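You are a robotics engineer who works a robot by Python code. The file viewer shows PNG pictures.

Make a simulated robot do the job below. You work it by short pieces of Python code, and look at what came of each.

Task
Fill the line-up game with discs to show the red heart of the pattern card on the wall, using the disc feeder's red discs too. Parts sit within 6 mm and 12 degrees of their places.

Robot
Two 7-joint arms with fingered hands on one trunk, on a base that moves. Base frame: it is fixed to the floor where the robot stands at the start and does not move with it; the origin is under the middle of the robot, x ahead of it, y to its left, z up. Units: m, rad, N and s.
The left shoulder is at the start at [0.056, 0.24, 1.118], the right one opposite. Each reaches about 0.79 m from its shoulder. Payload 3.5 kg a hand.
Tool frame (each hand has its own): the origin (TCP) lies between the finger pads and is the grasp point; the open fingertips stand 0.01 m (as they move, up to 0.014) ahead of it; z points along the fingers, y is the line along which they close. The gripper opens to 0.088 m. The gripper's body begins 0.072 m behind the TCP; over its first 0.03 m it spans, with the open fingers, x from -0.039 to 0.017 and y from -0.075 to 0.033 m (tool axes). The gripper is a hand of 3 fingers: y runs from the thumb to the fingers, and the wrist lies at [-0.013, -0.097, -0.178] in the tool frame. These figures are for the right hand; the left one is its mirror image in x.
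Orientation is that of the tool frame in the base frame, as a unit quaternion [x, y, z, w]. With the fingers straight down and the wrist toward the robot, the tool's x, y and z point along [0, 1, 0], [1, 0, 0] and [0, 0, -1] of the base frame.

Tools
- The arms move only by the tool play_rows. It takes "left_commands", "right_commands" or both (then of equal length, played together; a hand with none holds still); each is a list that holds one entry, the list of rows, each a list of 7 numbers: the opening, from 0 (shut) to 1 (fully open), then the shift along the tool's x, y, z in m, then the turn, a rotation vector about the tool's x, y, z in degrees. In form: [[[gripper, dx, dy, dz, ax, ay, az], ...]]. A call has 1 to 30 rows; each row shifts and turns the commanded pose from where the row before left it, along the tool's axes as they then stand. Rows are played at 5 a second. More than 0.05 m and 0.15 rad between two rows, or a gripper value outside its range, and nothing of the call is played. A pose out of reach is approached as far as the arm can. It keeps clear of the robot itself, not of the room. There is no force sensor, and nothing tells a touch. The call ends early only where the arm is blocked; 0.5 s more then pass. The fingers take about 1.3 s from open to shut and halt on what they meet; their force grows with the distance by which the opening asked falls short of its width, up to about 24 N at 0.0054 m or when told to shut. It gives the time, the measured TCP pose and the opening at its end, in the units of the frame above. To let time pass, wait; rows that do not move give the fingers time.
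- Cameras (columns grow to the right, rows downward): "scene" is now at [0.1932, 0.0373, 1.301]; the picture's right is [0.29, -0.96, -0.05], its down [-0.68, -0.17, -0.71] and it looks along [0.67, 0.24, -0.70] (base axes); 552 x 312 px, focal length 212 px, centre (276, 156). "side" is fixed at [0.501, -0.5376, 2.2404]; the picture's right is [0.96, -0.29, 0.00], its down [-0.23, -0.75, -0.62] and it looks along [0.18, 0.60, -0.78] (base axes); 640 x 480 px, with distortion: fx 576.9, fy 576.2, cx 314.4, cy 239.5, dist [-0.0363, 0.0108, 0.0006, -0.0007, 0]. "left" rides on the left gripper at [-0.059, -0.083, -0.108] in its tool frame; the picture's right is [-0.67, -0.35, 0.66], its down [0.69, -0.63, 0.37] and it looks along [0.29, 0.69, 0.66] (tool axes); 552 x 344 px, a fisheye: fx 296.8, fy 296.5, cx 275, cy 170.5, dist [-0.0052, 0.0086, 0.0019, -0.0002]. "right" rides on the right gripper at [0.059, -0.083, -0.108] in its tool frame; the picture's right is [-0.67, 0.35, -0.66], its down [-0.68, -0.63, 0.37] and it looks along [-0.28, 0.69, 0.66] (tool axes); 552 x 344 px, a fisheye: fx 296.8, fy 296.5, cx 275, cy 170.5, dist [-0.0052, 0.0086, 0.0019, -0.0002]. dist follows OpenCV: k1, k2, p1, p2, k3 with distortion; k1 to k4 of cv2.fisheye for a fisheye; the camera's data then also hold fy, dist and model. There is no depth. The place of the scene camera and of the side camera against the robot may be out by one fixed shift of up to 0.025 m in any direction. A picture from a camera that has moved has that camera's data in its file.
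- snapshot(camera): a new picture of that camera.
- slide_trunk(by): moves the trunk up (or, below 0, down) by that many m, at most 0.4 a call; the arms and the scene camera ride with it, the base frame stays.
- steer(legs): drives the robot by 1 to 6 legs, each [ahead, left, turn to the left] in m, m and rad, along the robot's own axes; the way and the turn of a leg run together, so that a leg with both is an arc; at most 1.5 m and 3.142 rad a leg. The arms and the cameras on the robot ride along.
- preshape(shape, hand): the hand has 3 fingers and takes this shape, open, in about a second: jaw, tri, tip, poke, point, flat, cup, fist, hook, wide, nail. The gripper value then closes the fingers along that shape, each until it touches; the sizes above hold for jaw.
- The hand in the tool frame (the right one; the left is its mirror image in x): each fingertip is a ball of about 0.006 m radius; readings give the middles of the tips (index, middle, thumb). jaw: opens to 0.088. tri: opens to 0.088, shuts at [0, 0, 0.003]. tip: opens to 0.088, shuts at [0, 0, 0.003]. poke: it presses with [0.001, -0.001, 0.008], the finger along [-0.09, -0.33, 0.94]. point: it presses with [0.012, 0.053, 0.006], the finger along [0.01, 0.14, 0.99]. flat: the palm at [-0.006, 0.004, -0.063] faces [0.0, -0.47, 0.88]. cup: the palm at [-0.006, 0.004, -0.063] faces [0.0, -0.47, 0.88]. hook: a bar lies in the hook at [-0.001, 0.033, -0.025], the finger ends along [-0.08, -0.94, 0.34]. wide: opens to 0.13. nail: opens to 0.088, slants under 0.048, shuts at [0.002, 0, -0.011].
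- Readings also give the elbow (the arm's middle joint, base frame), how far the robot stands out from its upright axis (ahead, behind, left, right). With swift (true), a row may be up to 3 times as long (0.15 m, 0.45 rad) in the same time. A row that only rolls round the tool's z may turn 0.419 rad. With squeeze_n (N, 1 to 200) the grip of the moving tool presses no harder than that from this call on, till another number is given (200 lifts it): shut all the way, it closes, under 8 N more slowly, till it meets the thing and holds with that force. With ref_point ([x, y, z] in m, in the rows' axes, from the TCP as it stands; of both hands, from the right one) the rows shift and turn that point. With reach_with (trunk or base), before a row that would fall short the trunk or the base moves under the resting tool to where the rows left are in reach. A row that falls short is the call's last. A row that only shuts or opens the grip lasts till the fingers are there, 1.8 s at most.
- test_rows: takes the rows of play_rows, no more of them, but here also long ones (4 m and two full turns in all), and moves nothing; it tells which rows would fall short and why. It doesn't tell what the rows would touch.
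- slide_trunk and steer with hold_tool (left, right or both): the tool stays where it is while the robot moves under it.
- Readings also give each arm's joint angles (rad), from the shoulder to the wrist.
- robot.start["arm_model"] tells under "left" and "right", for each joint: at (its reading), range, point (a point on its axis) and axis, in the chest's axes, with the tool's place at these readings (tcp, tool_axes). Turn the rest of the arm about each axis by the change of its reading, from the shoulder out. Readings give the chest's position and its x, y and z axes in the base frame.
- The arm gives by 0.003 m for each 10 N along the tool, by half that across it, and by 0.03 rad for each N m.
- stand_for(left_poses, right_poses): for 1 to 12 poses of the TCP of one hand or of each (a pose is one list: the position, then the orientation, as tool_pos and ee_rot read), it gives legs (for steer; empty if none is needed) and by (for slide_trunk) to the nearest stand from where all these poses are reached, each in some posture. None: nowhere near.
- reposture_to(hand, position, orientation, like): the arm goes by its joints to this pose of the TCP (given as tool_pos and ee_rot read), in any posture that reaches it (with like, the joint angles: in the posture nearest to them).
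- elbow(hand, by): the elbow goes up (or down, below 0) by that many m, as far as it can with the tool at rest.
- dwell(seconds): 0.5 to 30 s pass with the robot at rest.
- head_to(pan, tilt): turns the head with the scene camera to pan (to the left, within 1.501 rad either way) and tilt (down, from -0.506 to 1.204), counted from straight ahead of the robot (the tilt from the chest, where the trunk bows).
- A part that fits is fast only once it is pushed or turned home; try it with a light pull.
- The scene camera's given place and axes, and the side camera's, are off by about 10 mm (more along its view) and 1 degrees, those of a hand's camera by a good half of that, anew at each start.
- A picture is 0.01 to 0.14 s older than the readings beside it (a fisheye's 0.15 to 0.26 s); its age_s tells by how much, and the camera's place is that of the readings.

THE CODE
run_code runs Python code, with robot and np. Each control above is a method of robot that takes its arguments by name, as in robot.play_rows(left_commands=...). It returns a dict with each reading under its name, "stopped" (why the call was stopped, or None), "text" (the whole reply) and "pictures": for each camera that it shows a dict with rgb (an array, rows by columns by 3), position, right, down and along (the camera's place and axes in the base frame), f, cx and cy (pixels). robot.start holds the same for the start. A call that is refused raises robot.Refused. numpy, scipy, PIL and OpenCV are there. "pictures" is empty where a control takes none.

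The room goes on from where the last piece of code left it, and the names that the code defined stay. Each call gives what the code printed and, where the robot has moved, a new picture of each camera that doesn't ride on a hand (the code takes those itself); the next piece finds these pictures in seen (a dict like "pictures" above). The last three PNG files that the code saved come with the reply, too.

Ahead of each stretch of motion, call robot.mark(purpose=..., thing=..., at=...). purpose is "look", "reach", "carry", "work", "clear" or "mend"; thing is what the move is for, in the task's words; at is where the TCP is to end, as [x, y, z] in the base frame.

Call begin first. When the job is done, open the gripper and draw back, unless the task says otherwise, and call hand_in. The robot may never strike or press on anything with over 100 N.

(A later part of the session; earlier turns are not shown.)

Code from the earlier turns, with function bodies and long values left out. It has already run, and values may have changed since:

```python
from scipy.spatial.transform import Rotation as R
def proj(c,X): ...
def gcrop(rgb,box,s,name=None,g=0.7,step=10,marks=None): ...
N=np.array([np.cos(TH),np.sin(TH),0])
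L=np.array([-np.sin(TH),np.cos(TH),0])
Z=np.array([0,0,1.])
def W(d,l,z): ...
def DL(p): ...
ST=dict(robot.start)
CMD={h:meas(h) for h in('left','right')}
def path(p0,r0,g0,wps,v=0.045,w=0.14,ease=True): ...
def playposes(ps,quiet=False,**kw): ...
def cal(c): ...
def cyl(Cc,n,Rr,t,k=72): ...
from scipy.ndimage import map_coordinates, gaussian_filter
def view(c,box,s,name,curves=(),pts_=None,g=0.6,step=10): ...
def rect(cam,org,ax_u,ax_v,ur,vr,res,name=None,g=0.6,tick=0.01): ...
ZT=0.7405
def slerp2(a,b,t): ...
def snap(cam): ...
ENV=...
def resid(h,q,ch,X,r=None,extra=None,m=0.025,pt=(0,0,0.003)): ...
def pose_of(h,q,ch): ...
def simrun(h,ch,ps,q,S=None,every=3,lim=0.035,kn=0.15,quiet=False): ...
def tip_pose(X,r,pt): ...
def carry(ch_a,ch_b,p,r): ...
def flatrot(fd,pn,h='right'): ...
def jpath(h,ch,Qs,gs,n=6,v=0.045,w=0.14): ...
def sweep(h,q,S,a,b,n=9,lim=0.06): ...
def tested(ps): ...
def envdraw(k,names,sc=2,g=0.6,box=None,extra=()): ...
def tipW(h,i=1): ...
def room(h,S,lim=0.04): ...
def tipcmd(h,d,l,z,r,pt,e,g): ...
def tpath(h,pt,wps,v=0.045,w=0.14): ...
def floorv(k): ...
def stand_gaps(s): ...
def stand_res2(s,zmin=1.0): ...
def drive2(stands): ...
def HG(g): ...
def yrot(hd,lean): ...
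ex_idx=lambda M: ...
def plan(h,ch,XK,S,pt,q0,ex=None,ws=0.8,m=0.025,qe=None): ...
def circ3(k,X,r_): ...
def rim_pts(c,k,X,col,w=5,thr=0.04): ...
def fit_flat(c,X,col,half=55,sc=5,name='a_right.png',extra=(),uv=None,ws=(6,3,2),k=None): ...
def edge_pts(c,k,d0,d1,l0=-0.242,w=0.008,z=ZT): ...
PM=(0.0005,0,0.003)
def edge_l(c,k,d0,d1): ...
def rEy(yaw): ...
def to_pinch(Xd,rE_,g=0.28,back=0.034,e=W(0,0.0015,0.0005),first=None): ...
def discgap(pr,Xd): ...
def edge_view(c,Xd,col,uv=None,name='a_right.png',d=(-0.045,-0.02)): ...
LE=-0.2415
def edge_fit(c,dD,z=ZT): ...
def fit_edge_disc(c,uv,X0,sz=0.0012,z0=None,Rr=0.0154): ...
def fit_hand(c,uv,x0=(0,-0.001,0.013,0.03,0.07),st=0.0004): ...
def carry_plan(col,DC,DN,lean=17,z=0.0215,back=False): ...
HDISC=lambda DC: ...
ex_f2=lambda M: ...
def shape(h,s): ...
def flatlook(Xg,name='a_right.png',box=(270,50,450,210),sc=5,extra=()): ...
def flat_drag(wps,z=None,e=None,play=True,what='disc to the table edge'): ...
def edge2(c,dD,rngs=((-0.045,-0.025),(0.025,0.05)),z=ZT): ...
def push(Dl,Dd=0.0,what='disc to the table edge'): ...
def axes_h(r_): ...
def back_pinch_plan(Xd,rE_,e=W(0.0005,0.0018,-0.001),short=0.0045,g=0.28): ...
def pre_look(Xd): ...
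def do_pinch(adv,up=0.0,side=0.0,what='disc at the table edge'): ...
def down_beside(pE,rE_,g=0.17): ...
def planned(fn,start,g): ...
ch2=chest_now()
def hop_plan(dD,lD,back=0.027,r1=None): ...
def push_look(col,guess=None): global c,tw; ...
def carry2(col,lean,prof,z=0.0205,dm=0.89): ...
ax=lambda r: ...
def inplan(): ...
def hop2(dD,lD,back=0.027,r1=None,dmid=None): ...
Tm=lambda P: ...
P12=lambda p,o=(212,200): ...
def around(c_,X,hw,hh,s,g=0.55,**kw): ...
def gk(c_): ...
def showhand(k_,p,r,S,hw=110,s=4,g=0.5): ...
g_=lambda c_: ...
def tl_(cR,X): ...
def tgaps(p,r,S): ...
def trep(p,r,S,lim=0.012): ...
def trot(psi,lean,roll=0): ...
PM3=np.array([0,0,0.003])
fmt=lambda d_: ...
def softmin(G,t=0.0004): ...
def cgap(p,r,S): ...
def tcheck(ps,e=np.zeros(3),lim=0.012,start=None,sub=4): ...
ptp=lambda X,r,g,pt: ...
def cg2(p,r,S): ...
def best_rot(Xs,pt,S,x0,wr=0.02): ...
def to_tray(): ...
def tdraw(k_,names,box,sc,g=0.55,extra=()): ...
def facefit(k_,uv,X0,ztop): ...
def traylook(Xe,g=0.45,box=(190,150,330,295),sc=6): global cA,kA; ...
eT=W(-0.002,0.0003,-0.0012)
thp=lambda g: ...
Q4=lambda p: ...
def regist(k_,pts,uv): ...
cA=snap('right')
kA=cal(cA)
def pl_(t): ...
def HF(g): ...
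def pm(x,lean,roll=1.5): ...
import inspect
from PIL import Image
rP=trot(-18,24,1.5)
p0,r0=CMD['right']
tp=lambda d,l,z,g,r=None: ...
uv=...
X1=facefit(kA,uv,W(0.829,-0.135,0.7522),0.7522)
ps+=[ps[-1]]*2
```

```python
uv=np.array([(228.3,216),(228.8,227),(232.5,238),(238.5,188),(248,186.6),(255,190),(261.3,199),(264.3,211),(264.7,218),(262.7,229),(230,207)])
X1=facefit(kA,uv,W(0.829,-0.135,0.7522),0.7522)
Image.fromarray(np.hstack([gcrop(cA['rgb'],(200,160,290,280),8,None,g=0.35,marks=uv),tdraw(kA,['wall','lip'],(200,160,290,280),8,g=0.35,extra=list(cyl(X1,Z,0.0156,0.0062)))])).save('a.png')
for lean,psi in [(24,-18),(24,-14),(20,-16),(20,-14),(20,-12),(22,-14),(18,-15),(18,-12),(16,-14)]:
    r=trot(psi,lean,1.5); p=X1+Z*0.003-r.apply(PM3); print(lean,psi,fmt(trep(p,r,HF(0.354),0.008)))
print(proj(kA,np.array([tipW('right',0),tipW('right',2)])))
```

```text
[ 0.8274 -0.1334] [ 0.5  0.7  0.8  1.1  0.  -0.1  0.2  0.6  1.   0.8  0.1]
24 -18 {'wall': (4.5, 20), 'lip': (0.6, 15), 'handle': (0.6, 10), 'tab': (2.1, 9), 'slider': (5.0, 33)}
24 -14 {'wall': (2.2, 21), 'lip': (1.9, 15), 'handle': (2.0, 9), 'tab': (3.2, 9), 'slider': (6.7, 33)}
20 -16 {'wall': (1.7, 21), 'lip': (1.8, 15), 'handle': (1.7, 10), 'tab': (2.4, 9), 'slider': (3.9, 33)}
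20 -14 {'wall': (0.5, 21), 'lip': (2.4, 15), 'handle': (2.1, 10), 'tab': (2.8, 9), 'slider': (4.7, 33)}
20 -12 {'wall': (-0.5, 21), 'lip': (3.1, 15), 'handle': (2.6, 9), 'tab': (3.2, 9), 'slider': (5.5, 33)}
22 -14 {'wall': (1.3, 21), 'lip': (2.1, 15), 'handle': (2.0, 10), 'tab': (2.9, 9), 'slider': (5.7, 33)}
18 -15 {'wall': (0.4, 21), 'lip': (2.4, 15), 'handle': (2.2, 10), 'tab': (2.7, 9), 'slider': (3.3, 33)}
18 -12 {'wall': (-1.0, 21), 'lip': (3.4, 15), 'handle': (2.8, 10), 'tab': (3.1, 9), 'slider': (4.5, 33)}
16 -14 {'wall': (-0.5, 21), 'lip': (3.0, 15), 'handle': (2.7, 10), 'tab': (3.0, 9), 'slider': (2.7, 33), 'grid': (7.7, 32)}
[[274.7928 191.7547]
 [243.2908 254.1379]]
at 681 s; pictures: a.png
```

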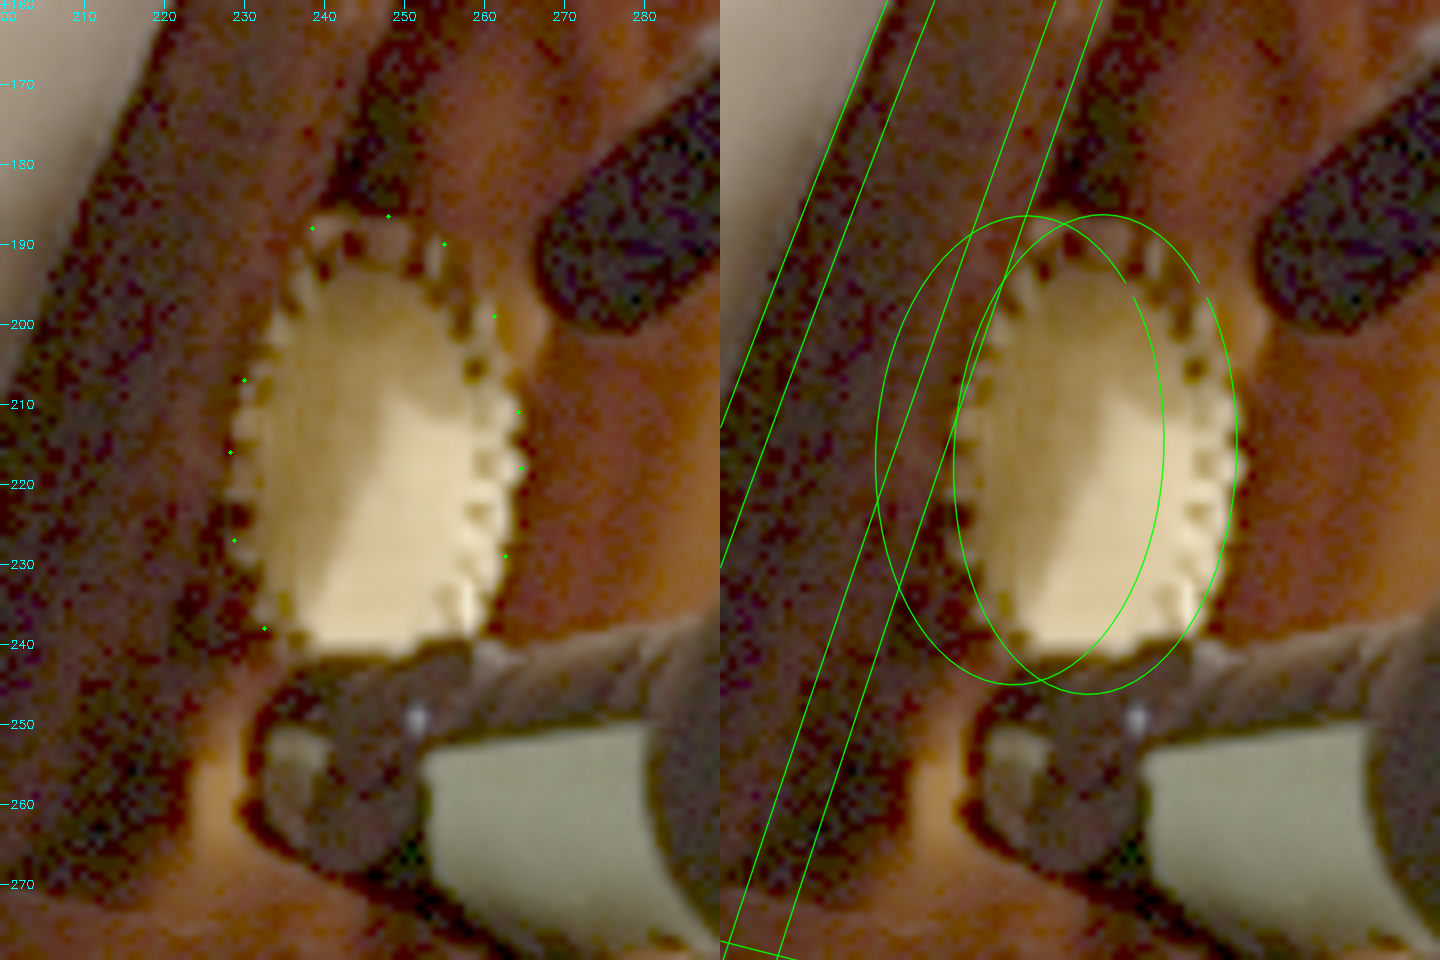

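```python
rP2=trot(-15.5,21,1.0); e2=W(-0.0013,0.0007,-0.0012); PMM=np.array([0,-0.0006,0.0028])
t2=lambda d,l,z,g,r=None:(W(d,l,z)-(rP2 if r is None else r).apply(PMM)-e2,rP2 if r is None else r,g)
ps=[t2(0.8268,-0.1340,0.7605,0.36,slerp2(rP,rP2,0.6)),t2(0.8276,-0.1334,0.758,0.37),t2(0.8281,-0.1334,0.7545,0.37),t2(0.8281,-0.1334,0.7518,0.37),t2(0.8281,-0.1334,0.7500,0.37)]
print(tcheck(ps[:4],e2,start=(*CMD['right'],0.34)))
ps+=[ps[-1]]*2
robot.mark(purpose='reach',thing='cream disc in the catch tray',at=[float(x) for x in ps[-1][0]])
playposes({'right':ps})
traylook(X1,g=0.4)
```

```text
{'wall': (1.3, 21, 2), 'lip': (1.9, 15, 3), 'handle': (0.8, 10, 1), 'tab': (1.0, 9, 1), 'slider': (3.1, 33, 2), 'grid': (7.1, 33, 1), 'floor': (10.8, 5, 3)}
right n 7 t 683.2 dlz [ 0.8274 -0.1313  0.7548] err mm [-1.2  1.9  1. ] deg [-0.44  0.15  0.2 ] open 0.0313 j [ 0.47  1.3  -0.69  1.71  1.04 -0.65  0.14]
[[0.0003, 0.0205, 0.003], [0.0012, -0.023, 0.0033]] index [ 0.8337 -0.1118  0.7517] thumb [ 0.8213 -0.1535  0.7515] {'wall': (2.0, 21), 'lip': (2.1, 15), 'handle': (-0.0, 10), 'tab': (0.5, 9), 'slider': (3.5, 33), 'grid': (8.4, 33)}
at 684 s; pictures: scene, side, a.png
```

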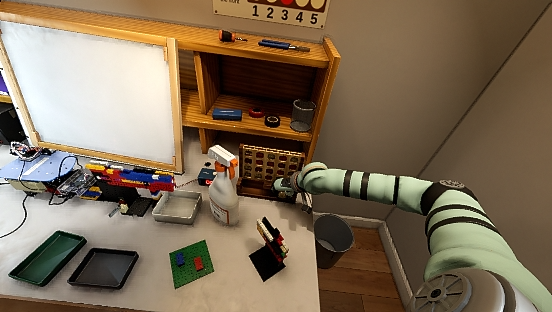

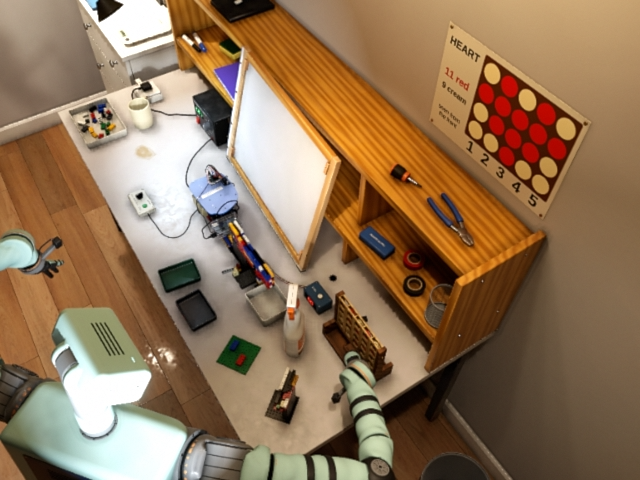

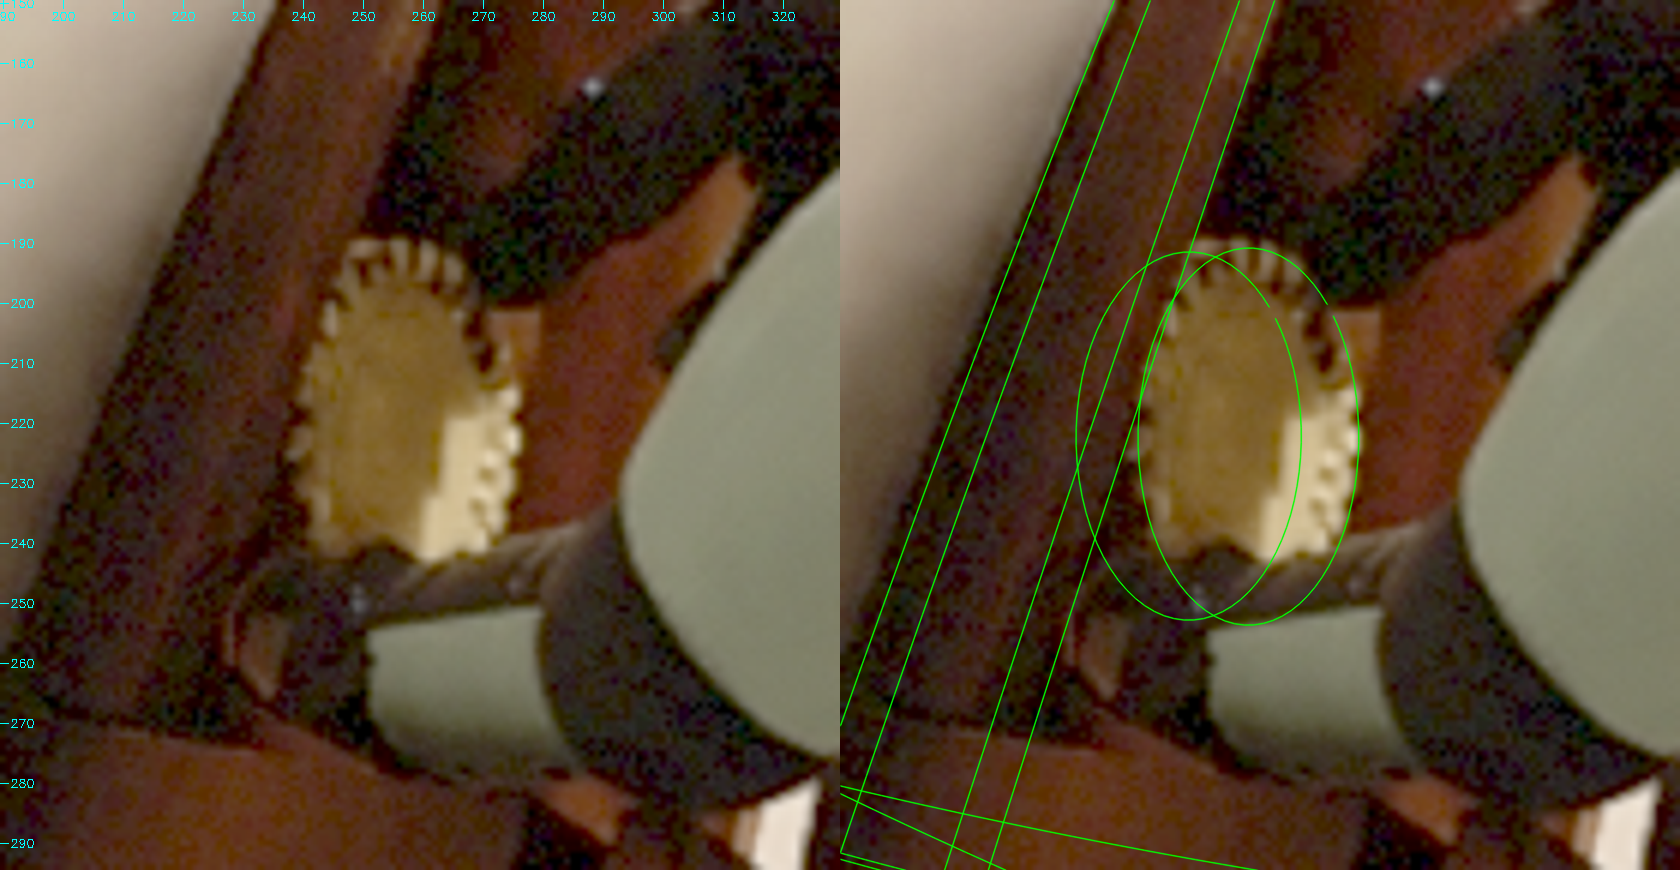

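```python
def tg():
    t=np.array(ST['right_fingertips']); print('gap %.1f'%(np.linalg.norm(t[0]-t[2])*1000),(t[[0,2]]*1000).round(1).tolist(),'index',DL(tipW('right',0)).round(4),'thumb',DL(tipW('right',2)).round(4))
p,r=CMD['right']
robot.mark(purpose='reach',thing='cream disc in the catch tray',at=[float(x) for x in p])
playposes({'right':[(p,r,0.0)]},squeeze_n=4); tg()
traylook(X1,g=0.4)
```

```text
right n 1 t 684.3 dlz [ 0.827  -0.1308  0.7544] err mm [-1.6  2.4  0.6] deg [-0.59  0.02 -0.01] open 0.0303 j [ 0.47  1.3  -0.69  1.71  1.04 -0.64  0.14]
gap 40.3 [[-0.2, 19.8, 3.1], [0.2, -20.5, 2.7]] index [ 0.8335 -0.1121  0.7514] thumb [ 0.8224 -0.1508  0.752 ]
[[-0.0002, 0.0198, 0.0031], [0.0002, -0.0205, 0.0027]] index [ 0.8335 -0.1121  0.7514] thumb [ 0.8224 -0.1508  0.752 ] {'lip': (4.2, 61), 'handle': (5.4, 31), 'tab': (4.9, 32), 'slider': (4.2, 33), 'grid': (9.0, 33)}
at 684 s; pictures: scene, side, a.png
```

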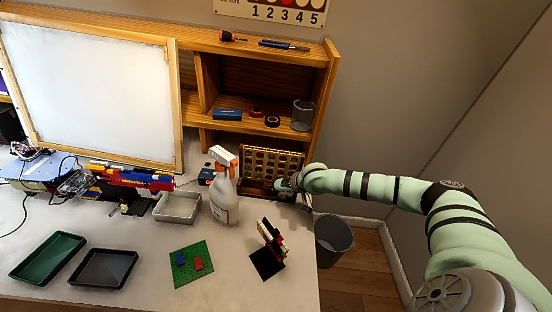

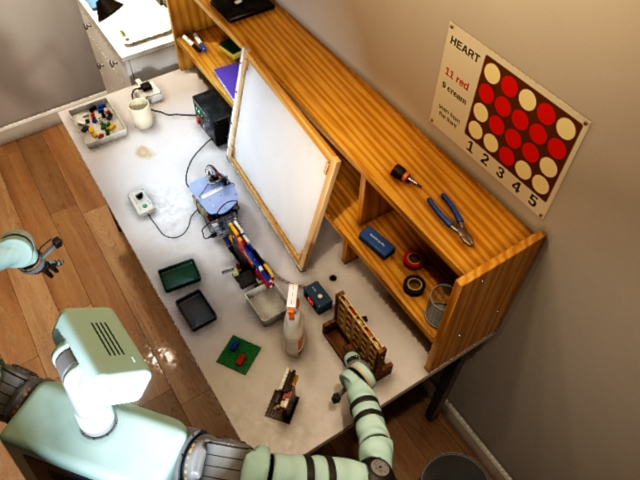

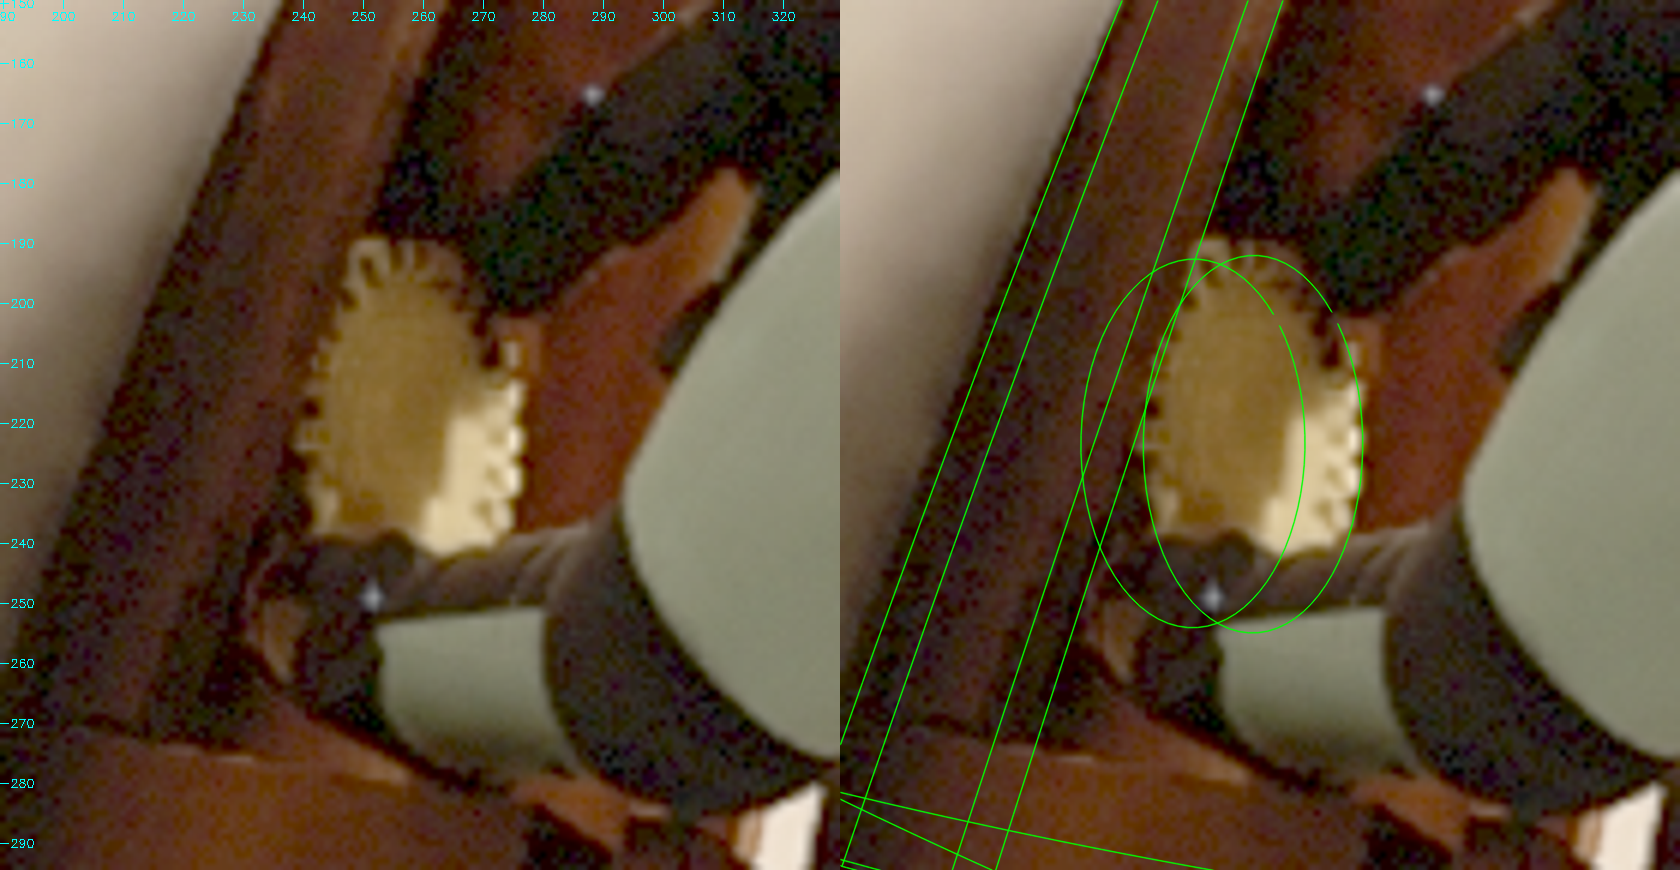

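```python
p,r=CMD['right']
offs=[(0.0003,-0.0005,0.0055),(0.0005,-0.001,0.0135),(-0.001,-0.0015,0.019),(-0.024,-0.004,0.0195),(-0.046,-0.008,0.012),(-0.055,-0.012,0.0005),(-0.056,-0.013,-0.0035)]
ps=[(p+W(*o),r,0.0) for o in offs]
print(tcheck([(a,b,0.33) for a,b,_ in ps],W(-0.0013,0.0012,-0.002),start=(p+W(0,0.001,0.0026),r,0.33)))
if tested({'right':ps}):
    robot.mark(purpose='carry',thing='cream disc, out of the catch tray',at=[float(x) for x in ps[-1][0]])
    playposes({'right':ps+[ps[-1]]},squeeze_n=1.5); tg()
    cA=snap('right'); kA=cal(cA); Image.fromarray(gcrop(cA['rgb'],(150,60,420,344),4,None,g=0.6)).save('b.png')
```

```text
{'wall': (2.5, 21, 0), 'lip': (2.8, 15, 0), 'handle': (0.9, 10, 0), 'tab': (1.8, 9, 0), 'slider': (2.5, 33, 1), 'grid': (6.0, 33, 1), 'floor': (11.5, 5, 0), 'table': (10.2, 5, 6)}
right n 8 t 686.6 dlz [ 0.7724 -0.1466  0.7512] err mm [-0.2 -0.4  0.9] deg [-0.23  0.26  0.04] open 0.0267 j [ 0.29  1.34 -0.6   1.92  0.83 -0.7   0.38]
gap 40.8 [[0.2, 20.0, 4.1], [0.4, -20.8, 3.2]] index [ 0.7789 -0.1278  0.747 ] thumb [ 0.7676 -0.1669  0.7483]
at 687 s; pictures: scene, side, b.png
```

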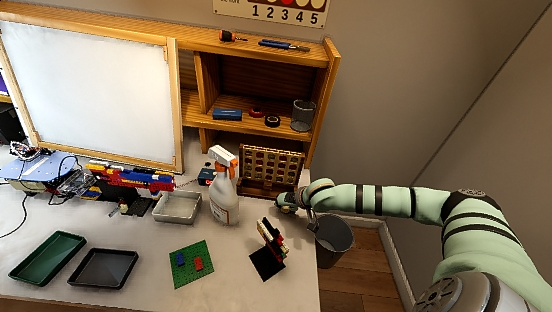

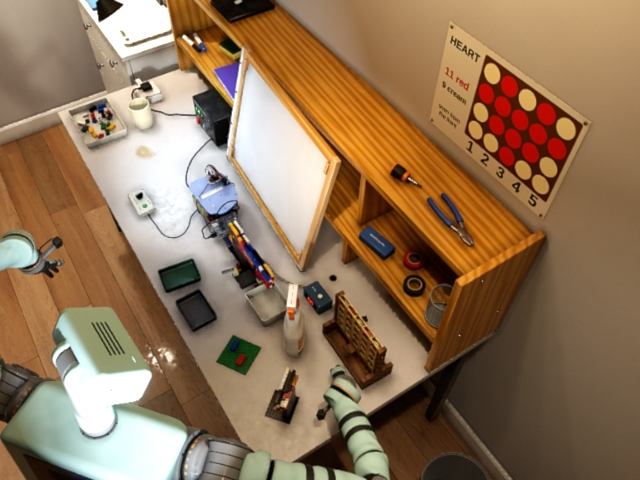

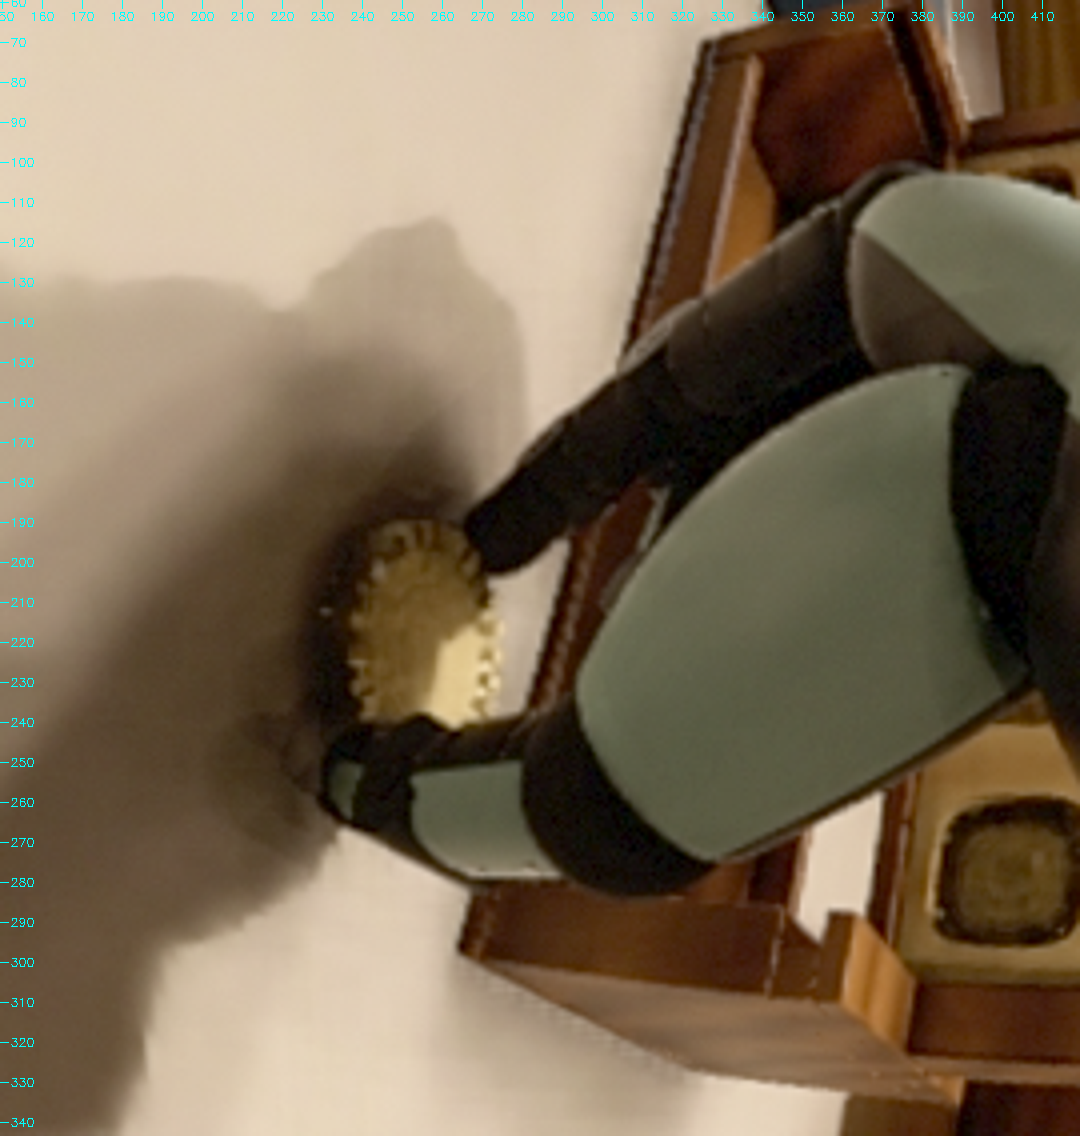

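```python
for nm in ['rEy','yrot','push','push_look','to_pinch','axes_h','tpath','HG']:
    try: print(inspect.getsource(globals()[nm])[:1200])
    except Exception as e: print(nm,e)
print(PM); print([DL(rEy(5).apply(a)).round(2) for a in np.eye(3)]); print([DL(CMD['right'][1].apply(a)).round(2) for a in np.eye(3)]); print(np.degrees((CMD['right'][1].inv()*rEy(5)).magnitude()))
print({k:np.round(v,3).tolist() for k,v in ENV.items()})
```

```text
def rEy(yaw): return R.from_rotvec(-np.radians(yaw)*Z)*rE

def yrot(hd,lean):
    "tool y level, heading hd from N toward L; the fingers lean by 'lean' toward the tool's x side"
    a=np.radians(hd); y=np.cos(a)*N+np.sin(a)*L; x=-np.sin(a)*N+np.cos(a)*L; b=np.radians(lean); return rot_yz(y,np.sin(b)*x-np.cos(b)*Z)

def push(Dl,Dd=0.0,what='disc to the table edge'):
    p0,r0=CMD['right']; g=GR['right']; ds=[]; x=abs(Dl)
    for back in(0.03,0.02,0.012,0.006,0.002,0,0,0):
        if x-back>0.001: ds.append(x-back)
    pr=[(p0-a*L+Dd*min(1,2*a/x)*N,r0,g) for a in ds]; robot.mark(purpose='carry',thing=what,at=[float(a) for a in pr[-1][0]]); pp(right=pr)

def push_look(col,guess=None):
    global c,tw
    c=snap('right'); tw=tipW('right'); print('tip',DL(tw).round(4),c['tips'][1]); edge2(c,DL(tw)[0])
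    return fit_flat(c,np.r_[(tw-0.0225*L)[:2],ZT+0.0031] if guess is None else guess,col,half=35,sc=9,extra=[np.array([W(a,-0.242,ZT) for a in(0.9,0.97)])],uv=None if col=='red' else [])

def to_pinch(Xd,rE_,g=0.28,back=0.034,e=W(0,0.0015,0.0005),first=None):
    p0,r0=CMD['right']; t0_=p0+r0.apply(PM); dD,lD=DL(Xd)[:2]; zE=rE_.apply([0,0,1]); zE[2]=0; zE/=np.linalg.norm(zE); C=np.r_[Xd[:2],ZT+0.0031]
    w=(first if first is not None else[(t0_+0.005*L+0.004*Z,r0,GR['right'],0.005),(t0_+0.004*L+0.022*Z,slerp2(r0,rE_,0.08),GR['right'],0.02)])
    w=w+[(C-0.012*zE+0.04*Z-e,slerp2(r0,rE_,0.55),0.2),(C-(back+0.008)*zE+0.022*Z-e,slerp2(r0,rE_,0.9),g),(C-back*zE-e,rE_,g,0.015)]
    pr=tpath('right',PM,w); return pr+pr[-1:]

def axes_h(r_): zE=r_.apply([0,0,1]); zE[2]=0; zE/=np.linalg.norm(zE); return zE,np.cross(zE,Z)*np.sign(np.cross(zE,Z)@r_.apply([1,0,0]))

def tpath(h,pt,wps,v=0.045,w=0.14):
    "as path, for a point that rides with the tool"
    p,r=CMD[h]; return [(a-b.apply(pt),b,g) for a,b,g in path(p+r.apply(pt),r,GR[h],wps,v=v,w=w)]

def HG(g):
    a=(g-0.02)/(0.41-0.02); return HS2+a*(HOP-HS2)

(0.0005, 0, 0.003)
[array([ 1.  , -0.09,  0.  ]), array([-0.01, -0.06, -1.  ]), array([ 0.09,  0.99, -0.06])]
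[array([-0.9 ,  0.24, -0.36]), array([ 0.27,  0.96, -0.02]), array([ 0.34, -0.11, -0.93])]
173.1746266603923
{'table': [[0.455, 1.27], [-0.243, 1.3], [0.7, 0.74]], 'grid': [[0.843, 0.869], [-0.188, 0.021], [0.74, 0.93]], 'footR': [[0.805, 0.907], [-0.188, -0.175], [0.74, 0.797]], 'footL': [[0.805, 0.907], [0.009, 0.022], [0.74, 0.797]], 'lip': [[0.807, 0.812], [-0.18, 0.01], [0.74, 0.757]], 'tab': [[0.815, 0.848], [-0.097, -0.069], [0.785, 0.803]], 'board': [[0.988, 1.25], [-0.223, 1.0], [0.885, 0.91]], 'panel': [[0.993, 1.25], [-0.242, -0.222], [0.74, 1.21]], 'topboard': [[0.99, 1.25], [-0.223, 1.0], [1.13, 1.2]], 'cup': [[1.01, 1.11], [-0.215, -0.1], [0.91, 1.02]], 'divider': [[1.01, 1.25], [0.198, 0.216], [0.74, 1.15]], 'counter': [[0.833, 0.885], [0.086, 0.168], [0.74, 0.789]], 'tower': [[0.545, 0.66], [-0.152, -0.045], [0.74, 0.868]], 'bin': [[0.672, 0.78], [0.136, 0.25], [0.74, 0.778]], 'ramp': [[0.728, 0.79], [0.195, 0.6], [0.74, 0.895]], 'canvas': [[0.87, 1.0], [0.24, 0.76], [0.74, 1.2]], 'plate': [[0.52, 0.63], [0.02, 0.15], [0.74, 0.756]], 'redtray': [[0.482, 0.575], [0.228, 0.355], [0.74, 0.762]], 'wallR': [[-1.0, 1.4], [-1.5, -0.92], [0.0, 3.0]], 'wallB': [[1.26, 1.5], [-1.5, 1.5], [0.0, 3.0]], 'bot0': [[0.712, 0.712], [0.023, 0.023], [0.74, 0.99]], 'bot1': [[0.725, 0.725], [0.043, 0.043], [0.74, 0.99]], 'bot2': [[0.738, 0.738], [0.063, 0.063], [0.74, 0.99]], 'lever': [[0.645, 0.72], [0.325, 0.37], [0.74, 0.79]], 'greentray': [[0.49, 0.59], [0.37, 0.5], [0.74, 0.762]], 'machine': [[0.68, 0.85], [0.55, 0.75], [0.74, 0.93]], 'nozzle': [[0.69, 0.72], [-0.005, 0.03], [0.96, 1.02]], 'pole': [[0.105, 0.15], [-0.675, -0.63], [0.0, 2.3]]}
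at 687 s; pictures: none, as the robot has not moved
```

```python
p,r=CMD['right']
offs=[(-0.001,-0.008,0.0012),(-0.005,-0.028,0.0016),(-0.011,-0.052,0.0016),(-0.015,-0.072,0.0016),(-0.016,-0.082,0.0012)]
ps=[(p+W(*o),r,0.0) for o in offs]
_=simrun('right',ch2,ps,np.array(ST['right_joint angles']),HG(0.33),every=4,kn=0.04)
if tested({'right':ps}):
    robot.mark(purpose='carry',thing='cream disc to the table edge',at=[float(x) for x in ps[-1][0]])
    playposes({'right':ps+[ps[-1]]*2}); tg()
    cA=snap('right'); kA=cal(cA); Xg=(tipW('right',0)+tipW('right',2))/2; Xg[2]=ZT+0.0031
    edge2(cA,DL(Xg)[0])
    box=(170,150,340,320)
    Image.fromarray(np.hstack([gcrop(cA['rgb'],box,5,None,g=0.55),view(kA,box,5,None,curves=list(cyl(Xg,Z,0.0156,0.0062))+[np.array([W(a,LE,ZT) for a in np.linspace(0.70,0.81,12)])],g=0.55)])).save('a.png'); print(DL(Xg))
```

```text
0 tcp [ 0.772 -0.154  0.752] q [ 0.27  1.34 -0.6   1.93  0.82 -0.7   0.38] elbow [ 0.6  -0.48  1.04] 
4 tcp [ 0.757 -0.228  0.752] q [-0.03  1.52 -0.46  1.99  0.68 -0.46  0.43] elbow [ 0.57 -0.52  1.09] 
least room {'table': (33, 8, 0), 'footR': (29, 5, 2), 'lip': (22, 0, 0)}
right n 7 t 688.1 dlz [ 0.7558 -0.2278  0.7501] err mm [-0.8  0.4 -1.4] deg [-0.23  0.26  0.04] open 0.0267 j [-0.05  1.53 -0.45  1.98  0.68 -0.44  0.42]
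gap 40.8 [[0.2, 20.0, 4.1], [0.4, -20.8, 3.2]] index [ 0.7623 -0.2089  0.7459] thumb [ 0.751  -0.2481  0.7472]
edge steps [[np.float64(-243.4)], [np.float64(-248.4)]]
[ 0.7567 -0.2285  0.7436]
at 688 s; pictures: scene, side, a.png
```

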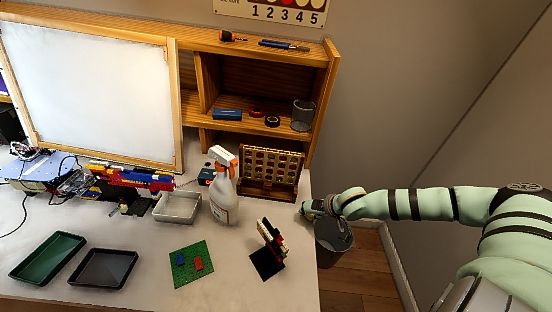

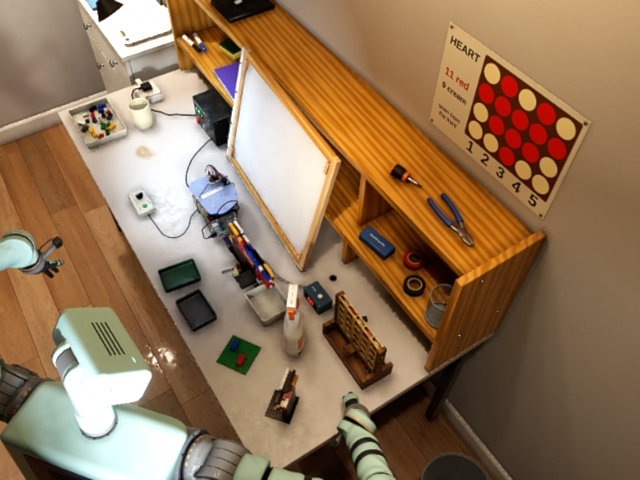

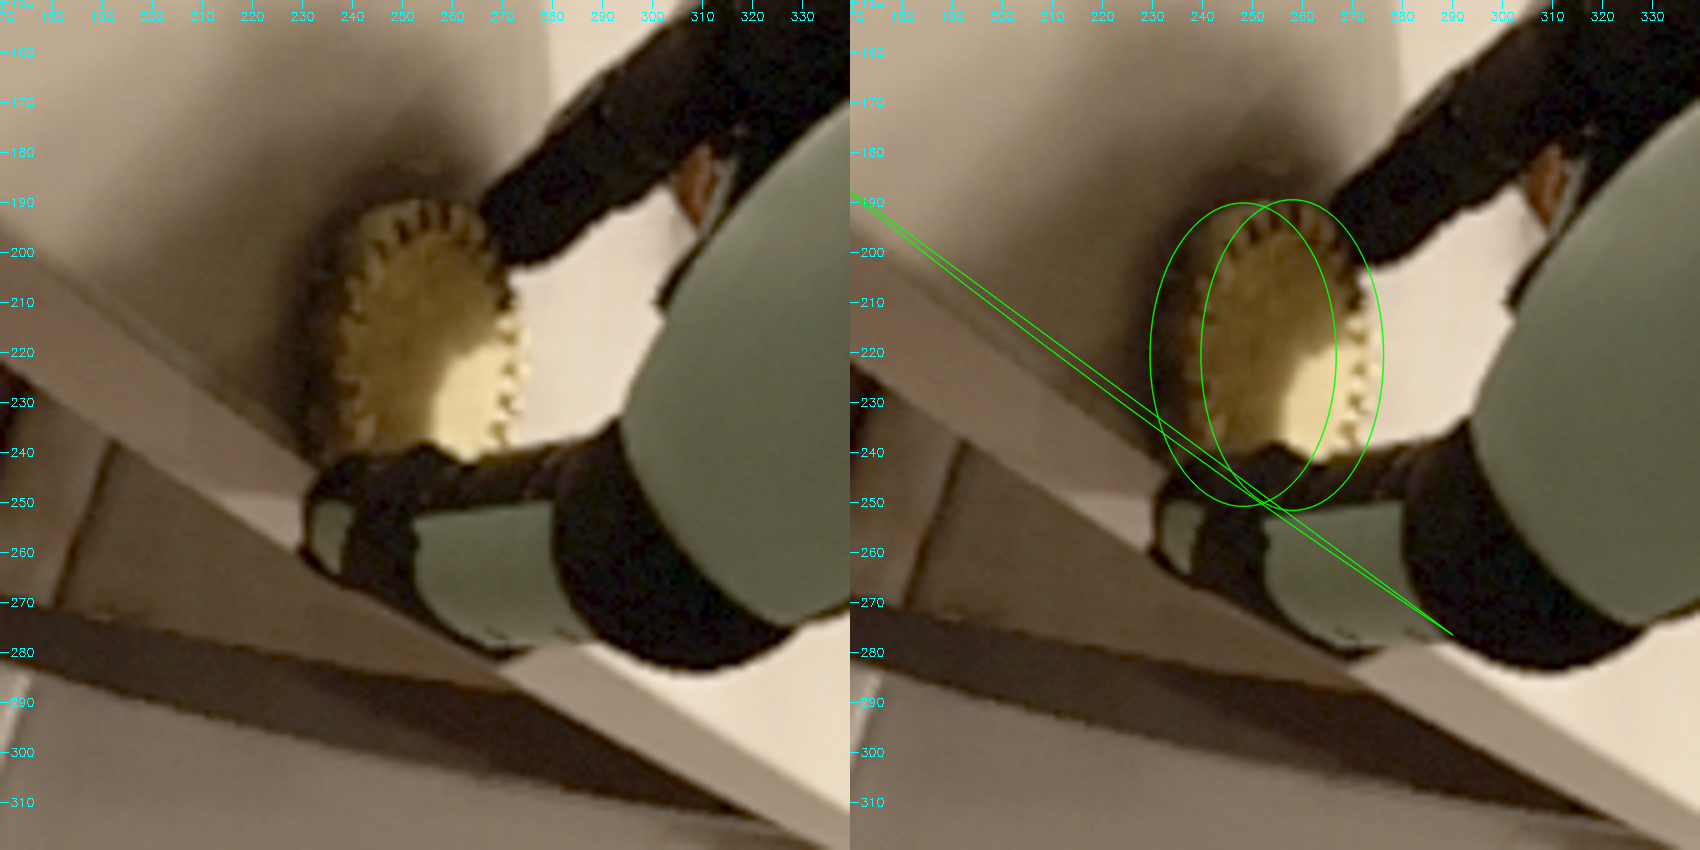

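```python
uv=np.array([(237.7,218),(238,227),(240,236),(245,194.5),(253,189.5),(262,191.5),(271.5,206),(275,217),(275.2,225),(273.5,234),(240.5,204)])
X1=facefit(kA,uv,W(0.756,-0.228,0.7467),0.7467)
edge2(cA,DL(X1)[0],rngs=((-0.045,-0.03),(-0.03,-0.015),(0.035,0.05),(0.05,0.08)))
Image.fromarray(np.hstack([rect(kA,W(0.756,-0.24,ZT),N,-L,(-0.06,0.1),(-0.035,0.025),0.0002,g=0.55,tick=0)])).save('a.png')
I=cA['rgb'].astype(float)[...,1:].sum(2); s=np.arange(-0.236,-0.2505,-0.0005)
for a,b in((-0.04,-0.018),(0.04,0.07)):
    print(np.mean([map_coordinates(I,proj(kA,np.array([W(d,l,ZT) for l in s]))[:,::-1].T,order=1) for d in np.arange(0.756+a,0.756+b,0.001)],0).round(0))
print((s*1000).round(1))
```

```text
[ 0.7555 -0.2293] [ 0.2  0.2  0.2  0.7  0.3 -0.1 -0.7  0.6  0.8  0.6  0.2]
edge steps [[np.float64(-243.2)], [np.float64(-243.5)], [np.float64(-243.5), np.float64(-248.6)], [np.float64(-244.6)]]
[54. 53. 53. 52. 51. 50. 50. 48. 46. 45. 44. 42. 41. 46. 48. 45. 42. 51. 65. 68. 68. 69. 69. 70. 71. 72. 72. 73. 73. 74.]
[  3.   2.   2.   2.   2.   3.   4.   5.   7.   9.  16.  36.  77. 135. 189. 213. 205. 180. 152. 135. 133. 137. 141. 143. 145. 146. 148. 150. 151. 151.]
[-236.  -236.5 -237.  -237.5 -238.  -238.5 -239.  -239.5 -240.  -240.5 -241.  -241.5 -242.  -242.5 -243.  -243.5 -244.  -244.5 -245.  -245.5 -246.  -246.5
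 -247.  -247.5 -248.  -248.5 -249.  -249.5 -250.  -250.5]
at 688 s; pictures: a.png
```

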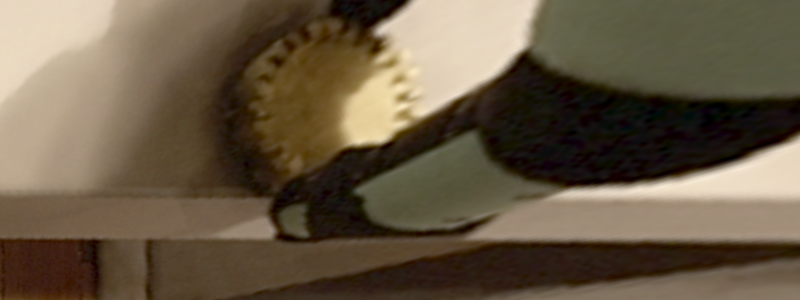

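```python
p,r=CMD['right']
ps=[(p-0.006*L,r,0.0),(p-0.0098*L,r,0.0),(p-0.0098*L,r,0.0),(p-0.0098*L,r,0.0)]
robot.mark(purpose='carry',thing='cream disc to the table edge',at=[float(x) for x in ps[-1][0]])
playposes({'right':ps}); tg()
cA=snap('right'); kA=cal(cA)
Xg=X1-0.0098*L; edge2(cA,DL(Xg)[0],rngs=((-0.045,-0.03),(-0.03,-0.018),(0.05,0.08)))
Image.fromarray(np.hstack([gcrop(cA['rgb'],(200,170,300,280),8,None,g=0.55),view(kA,(200,170,300,280),8,None,curves=list(cyl(Xg,Z,0.0156,0.0062))+[np.array([W(a,-0.2438,ZT) for a in np.linspace(0.72,0.79,12)])],g=0.55)])).save('a.png'); print(DL(Xg))
```

```text
right n 4 t 689.0 dlz [ 0.7564 -0.2357  0.75  ] err mm [-0.2  2.4 -1.5] deg [-0.37  0.26 -0.05] open 0.0271 j [-0.09  1.54 -0.43  1.98  0.66 -0.4   0.42]
gap 40.6 [[0.7, 19.8, 1.8], [0.4, -20.8, 3.2]] index [ 0.7616 -0.2166  0.7478] thumb [ 0.7516 -0.256   0.7471]
edge steps [[np.float64(-242.0)], [np.float64(-242.5)], [np.float64(-237.1), np.float64(-240.4), np.float64(-243.5), np.float64(-246.2)]]
[ 0.7555 -0.2391  0.7436]
at 689 s; pictures: scene, side, a.png
```

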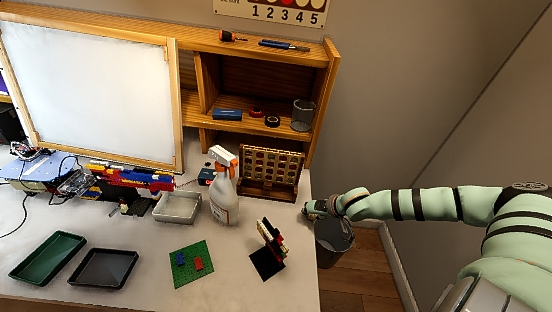

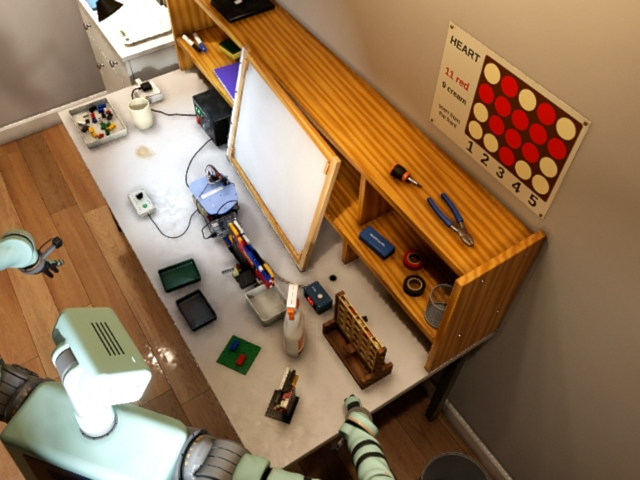

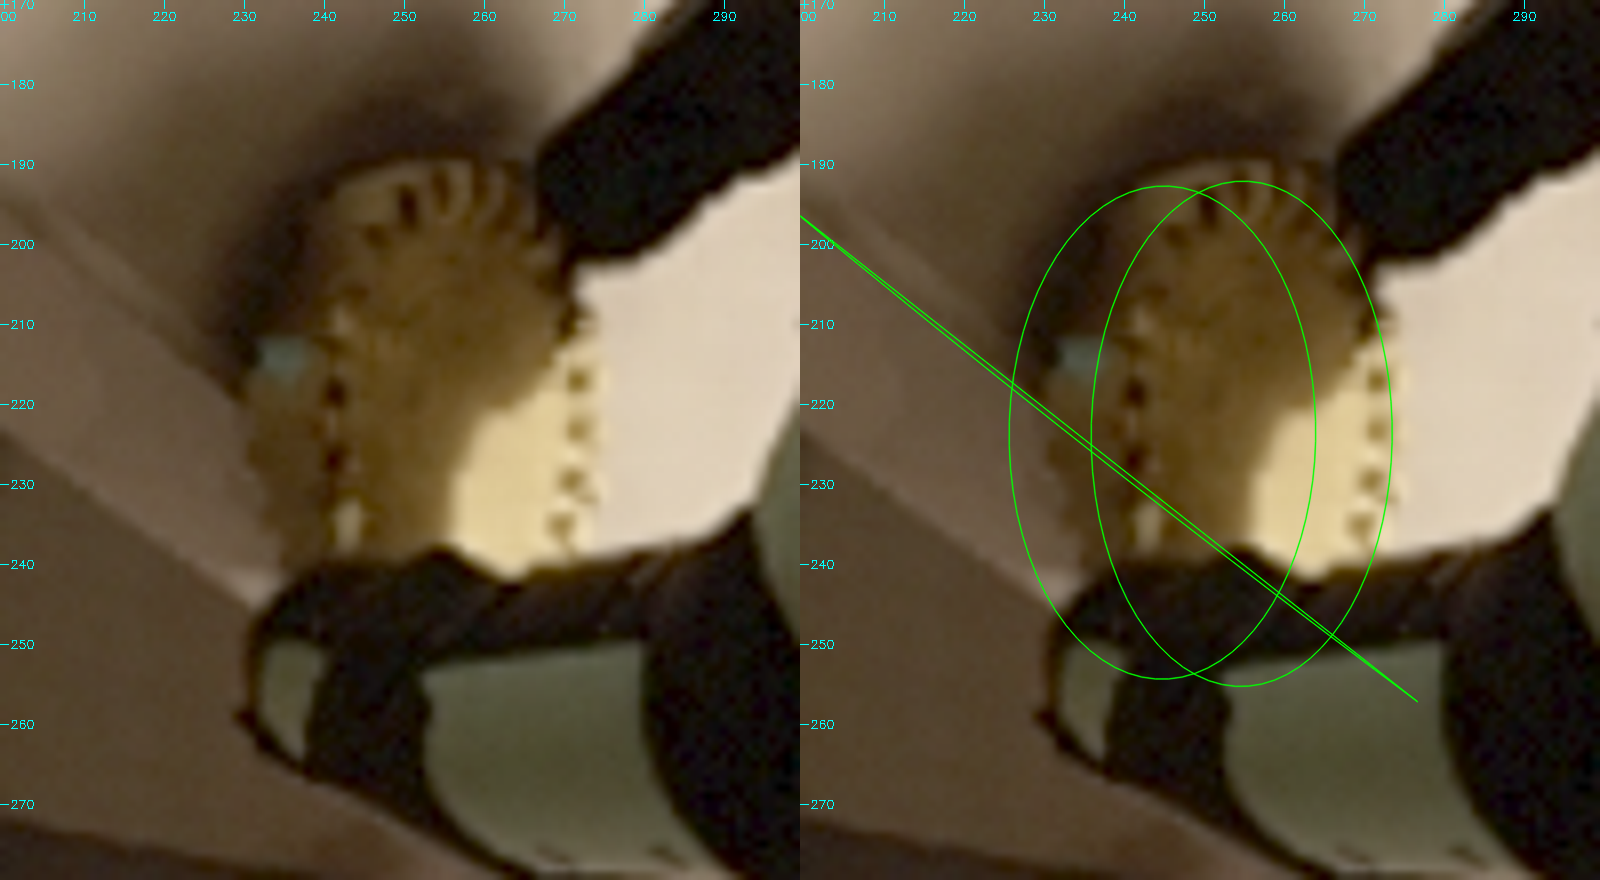

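```python
uv=np.array([(239.5,217),(239.3,227),(246,194),(254,189.5),(262,191),(275,217),(275.5,225),(274,233)])
X1=facefit(kA,uv,W(0.756,-0.237,0.7467),0.7467)
p,r=CMD['right']; q0=np.array(ST['right_joint angles']); rE5=rEy(5)
Xd=W(0.7562,-0.2382,ZT+0.0031)
print('direct axis',DL((rE5*r.inv()).as_rotvec(degrees=True)).round(0))
def turn_plan(mids,Xd,g=0.28,e=W(0.0005,0.0018,-0.001),short=0.0045):
    zE,xE=axes_h(rE5); T=np.r_[Xd[:2],ZT+0.0031+0.0012]-0.012*zE+0.0025*xE-e; p1=p-0.0014*L
    w=[(p1+0.012*Z,r,0.5,0.01),(p1+0.04*Z-0.01*L,mids[0],0.45),(T-0.02*zE+0.06*Z,mids[1],0.4),(T-0.03*zE+0.04*Z,mids[2],0.33),(T-0.032*zE+0.014*Z,rE5,g),(T-0.025*zE+0.001*Z,rE5,g,0.02),(T-short*zE,rE5,g,0.012)]
    return path(p1,r,0.5,w)
rv=(rE5*r.inv()).as_rotvec()
for nm,v_ in(('short',rv),('long',-rv/np.linalg.norm(rv)*(2*np.pi-np.linalg.norm(rv)))):
    pr=turn_plan([R.from_rotvec(v_*t)*r for t in(0.12,0.45,0.8)],Xd); print(nm,len(pr)); Q=simrun('right',ch2,pr,q0,HG(0.4),every=3,kn=0.04)
```

```text
[ 0.7565 -0.2365] [-0.3  0.1  0.7  0.1 -0.3 -0.2  0.4  0.3]
direct axis [ -43. -110.  127.]
short 26
0 tcp [ 0.757 -0.239  0.761] q [-0.1   1.57 -0.41  2.    0.67 -0.41  0.44] elbow [ 0.57 -0.52  1.1 ] 
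3 tcp [ 0.757 -0.25   0.792] q [-0.37  1.63 -0.18  2.08  0.34 -0.32  0.37] elbow [ 0.56 -0.53  1.13] 
6 tcp [ 0.756 -0.26   0.801] q [-0.57  1.56 -0.01  2.08  0.01 -0.2   0.16] elbow [ 0.53 -0.55  1.12] 
9 tcp [ 0.756 -0.269  0.805] q [-0.66  1.45  0.07  2.04 -0.31 -0.   -0.11] elbow [ 0.51 -0.56  1.11] 
12 tcp [ 0.755 -0.275  0.804] q [-0.65  1.32  0.11  1.95 -0.6   0.24 -0.44] elbow [ 0.48 -0.57  1.08] 
15 tcp [ 0.755 -0.279  0.797] q [-0.59  1.21  0.13  1.83 -0.82  0.52 -0.84] elbow [ 0.47 -0.57  1.05] 
18 tcp [ 0.755 -0.282  0.786] q [-0.5   1.16  0.12  1.69 -0.97  0.75 -1.27] elbow [ 0.47 -0.57  1.03] 
21 tcp [ 0.754 -0.284  0.772] q [-0.4   1.15  0.08  1.56 -1.09  0.92 -1.68] elbow [ 0.49 -0.55  1.02] 
24 tcp [ 0.756 -0.269  0.746] q [-0.28  1.12 -0.02  1.48 -1.18  0.95 -1.86] elbow [ 0.5  -0.54  1.  ] 
25 tcp [ 0.757 -0.257  0.746] q [-0.25  1.12 -0.04  1.5  -1.19  0.93 -1.82] elbow [ 0.5  -0.54  0.99] 
least room {}
long 27
0 tcp [ 0.757 -0.239  0.761] q [-0.1   1.57 -0.41  2.    0.67 -0.41  0.44] elbow [ 0.57 -0.52  1.1 ] 
3 tcp [ 0.757 -0.249  0.791] q [-0.06  1.76 -0.46  1.99  1.06 -0.34  0.57] elbow [ 0.58 -0.51  1.16] 
6 tcp [ 0.756 -0.259  0.8  ] q [ 0.04  1.83 -0.58  1.91  1.72 -0.32  0.35] elbow [ 0.59 -0.5   1.18] 
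9 tcp [ 0.756 -0.268  0.805] q [-0.01  1.83 -0.54  1.81  2.28 -0.43  0.25] elbow [ 0.58 -0.5   1.18] 
12 tcp [ 0.755 -0.274  0.805] q [-0.07  1.78 -0.49  1.7   2.58 -0.57  0.38] elbow [ 0.58 -0.51  1.16] 
15 tcp [ 0.755 -0.278  0.799] q [-0.13  1.7  -0.45  1.61  2.76 -0.69  0.61] elbow [ 0.58 -0.51  1.14] 
18 tcp [ 0.755 -0.281  0.789] q [-0.21  1.59 -0.36  1.54  2.84 -0.79  0.91] elbow [ 0.56 -0.53  1.11] 
21 tcp [ 0.754 -0.283  0.777] q [-0.29  1.45 -0.24  1.51  2.84 -0.84  1.25] elbow [ 0.54 -0.54  1.08] 
24 tcp [ 0.755 -0.281  0.751] q [-0.29  1.3  -0.21  1.48  2.79 -0.83  1.53] elbow [ 0.52 -0.54  1.04] 
26 tcp [ 0.757 -0.257  0.746] q [-0.23  1.26 -0.22  1.5   2.67 -0.8   1.62] elbow [ 0.53 -0.54  1.02] 
least room {}
at 689 s; pictures: none, as the robot has not moved
```

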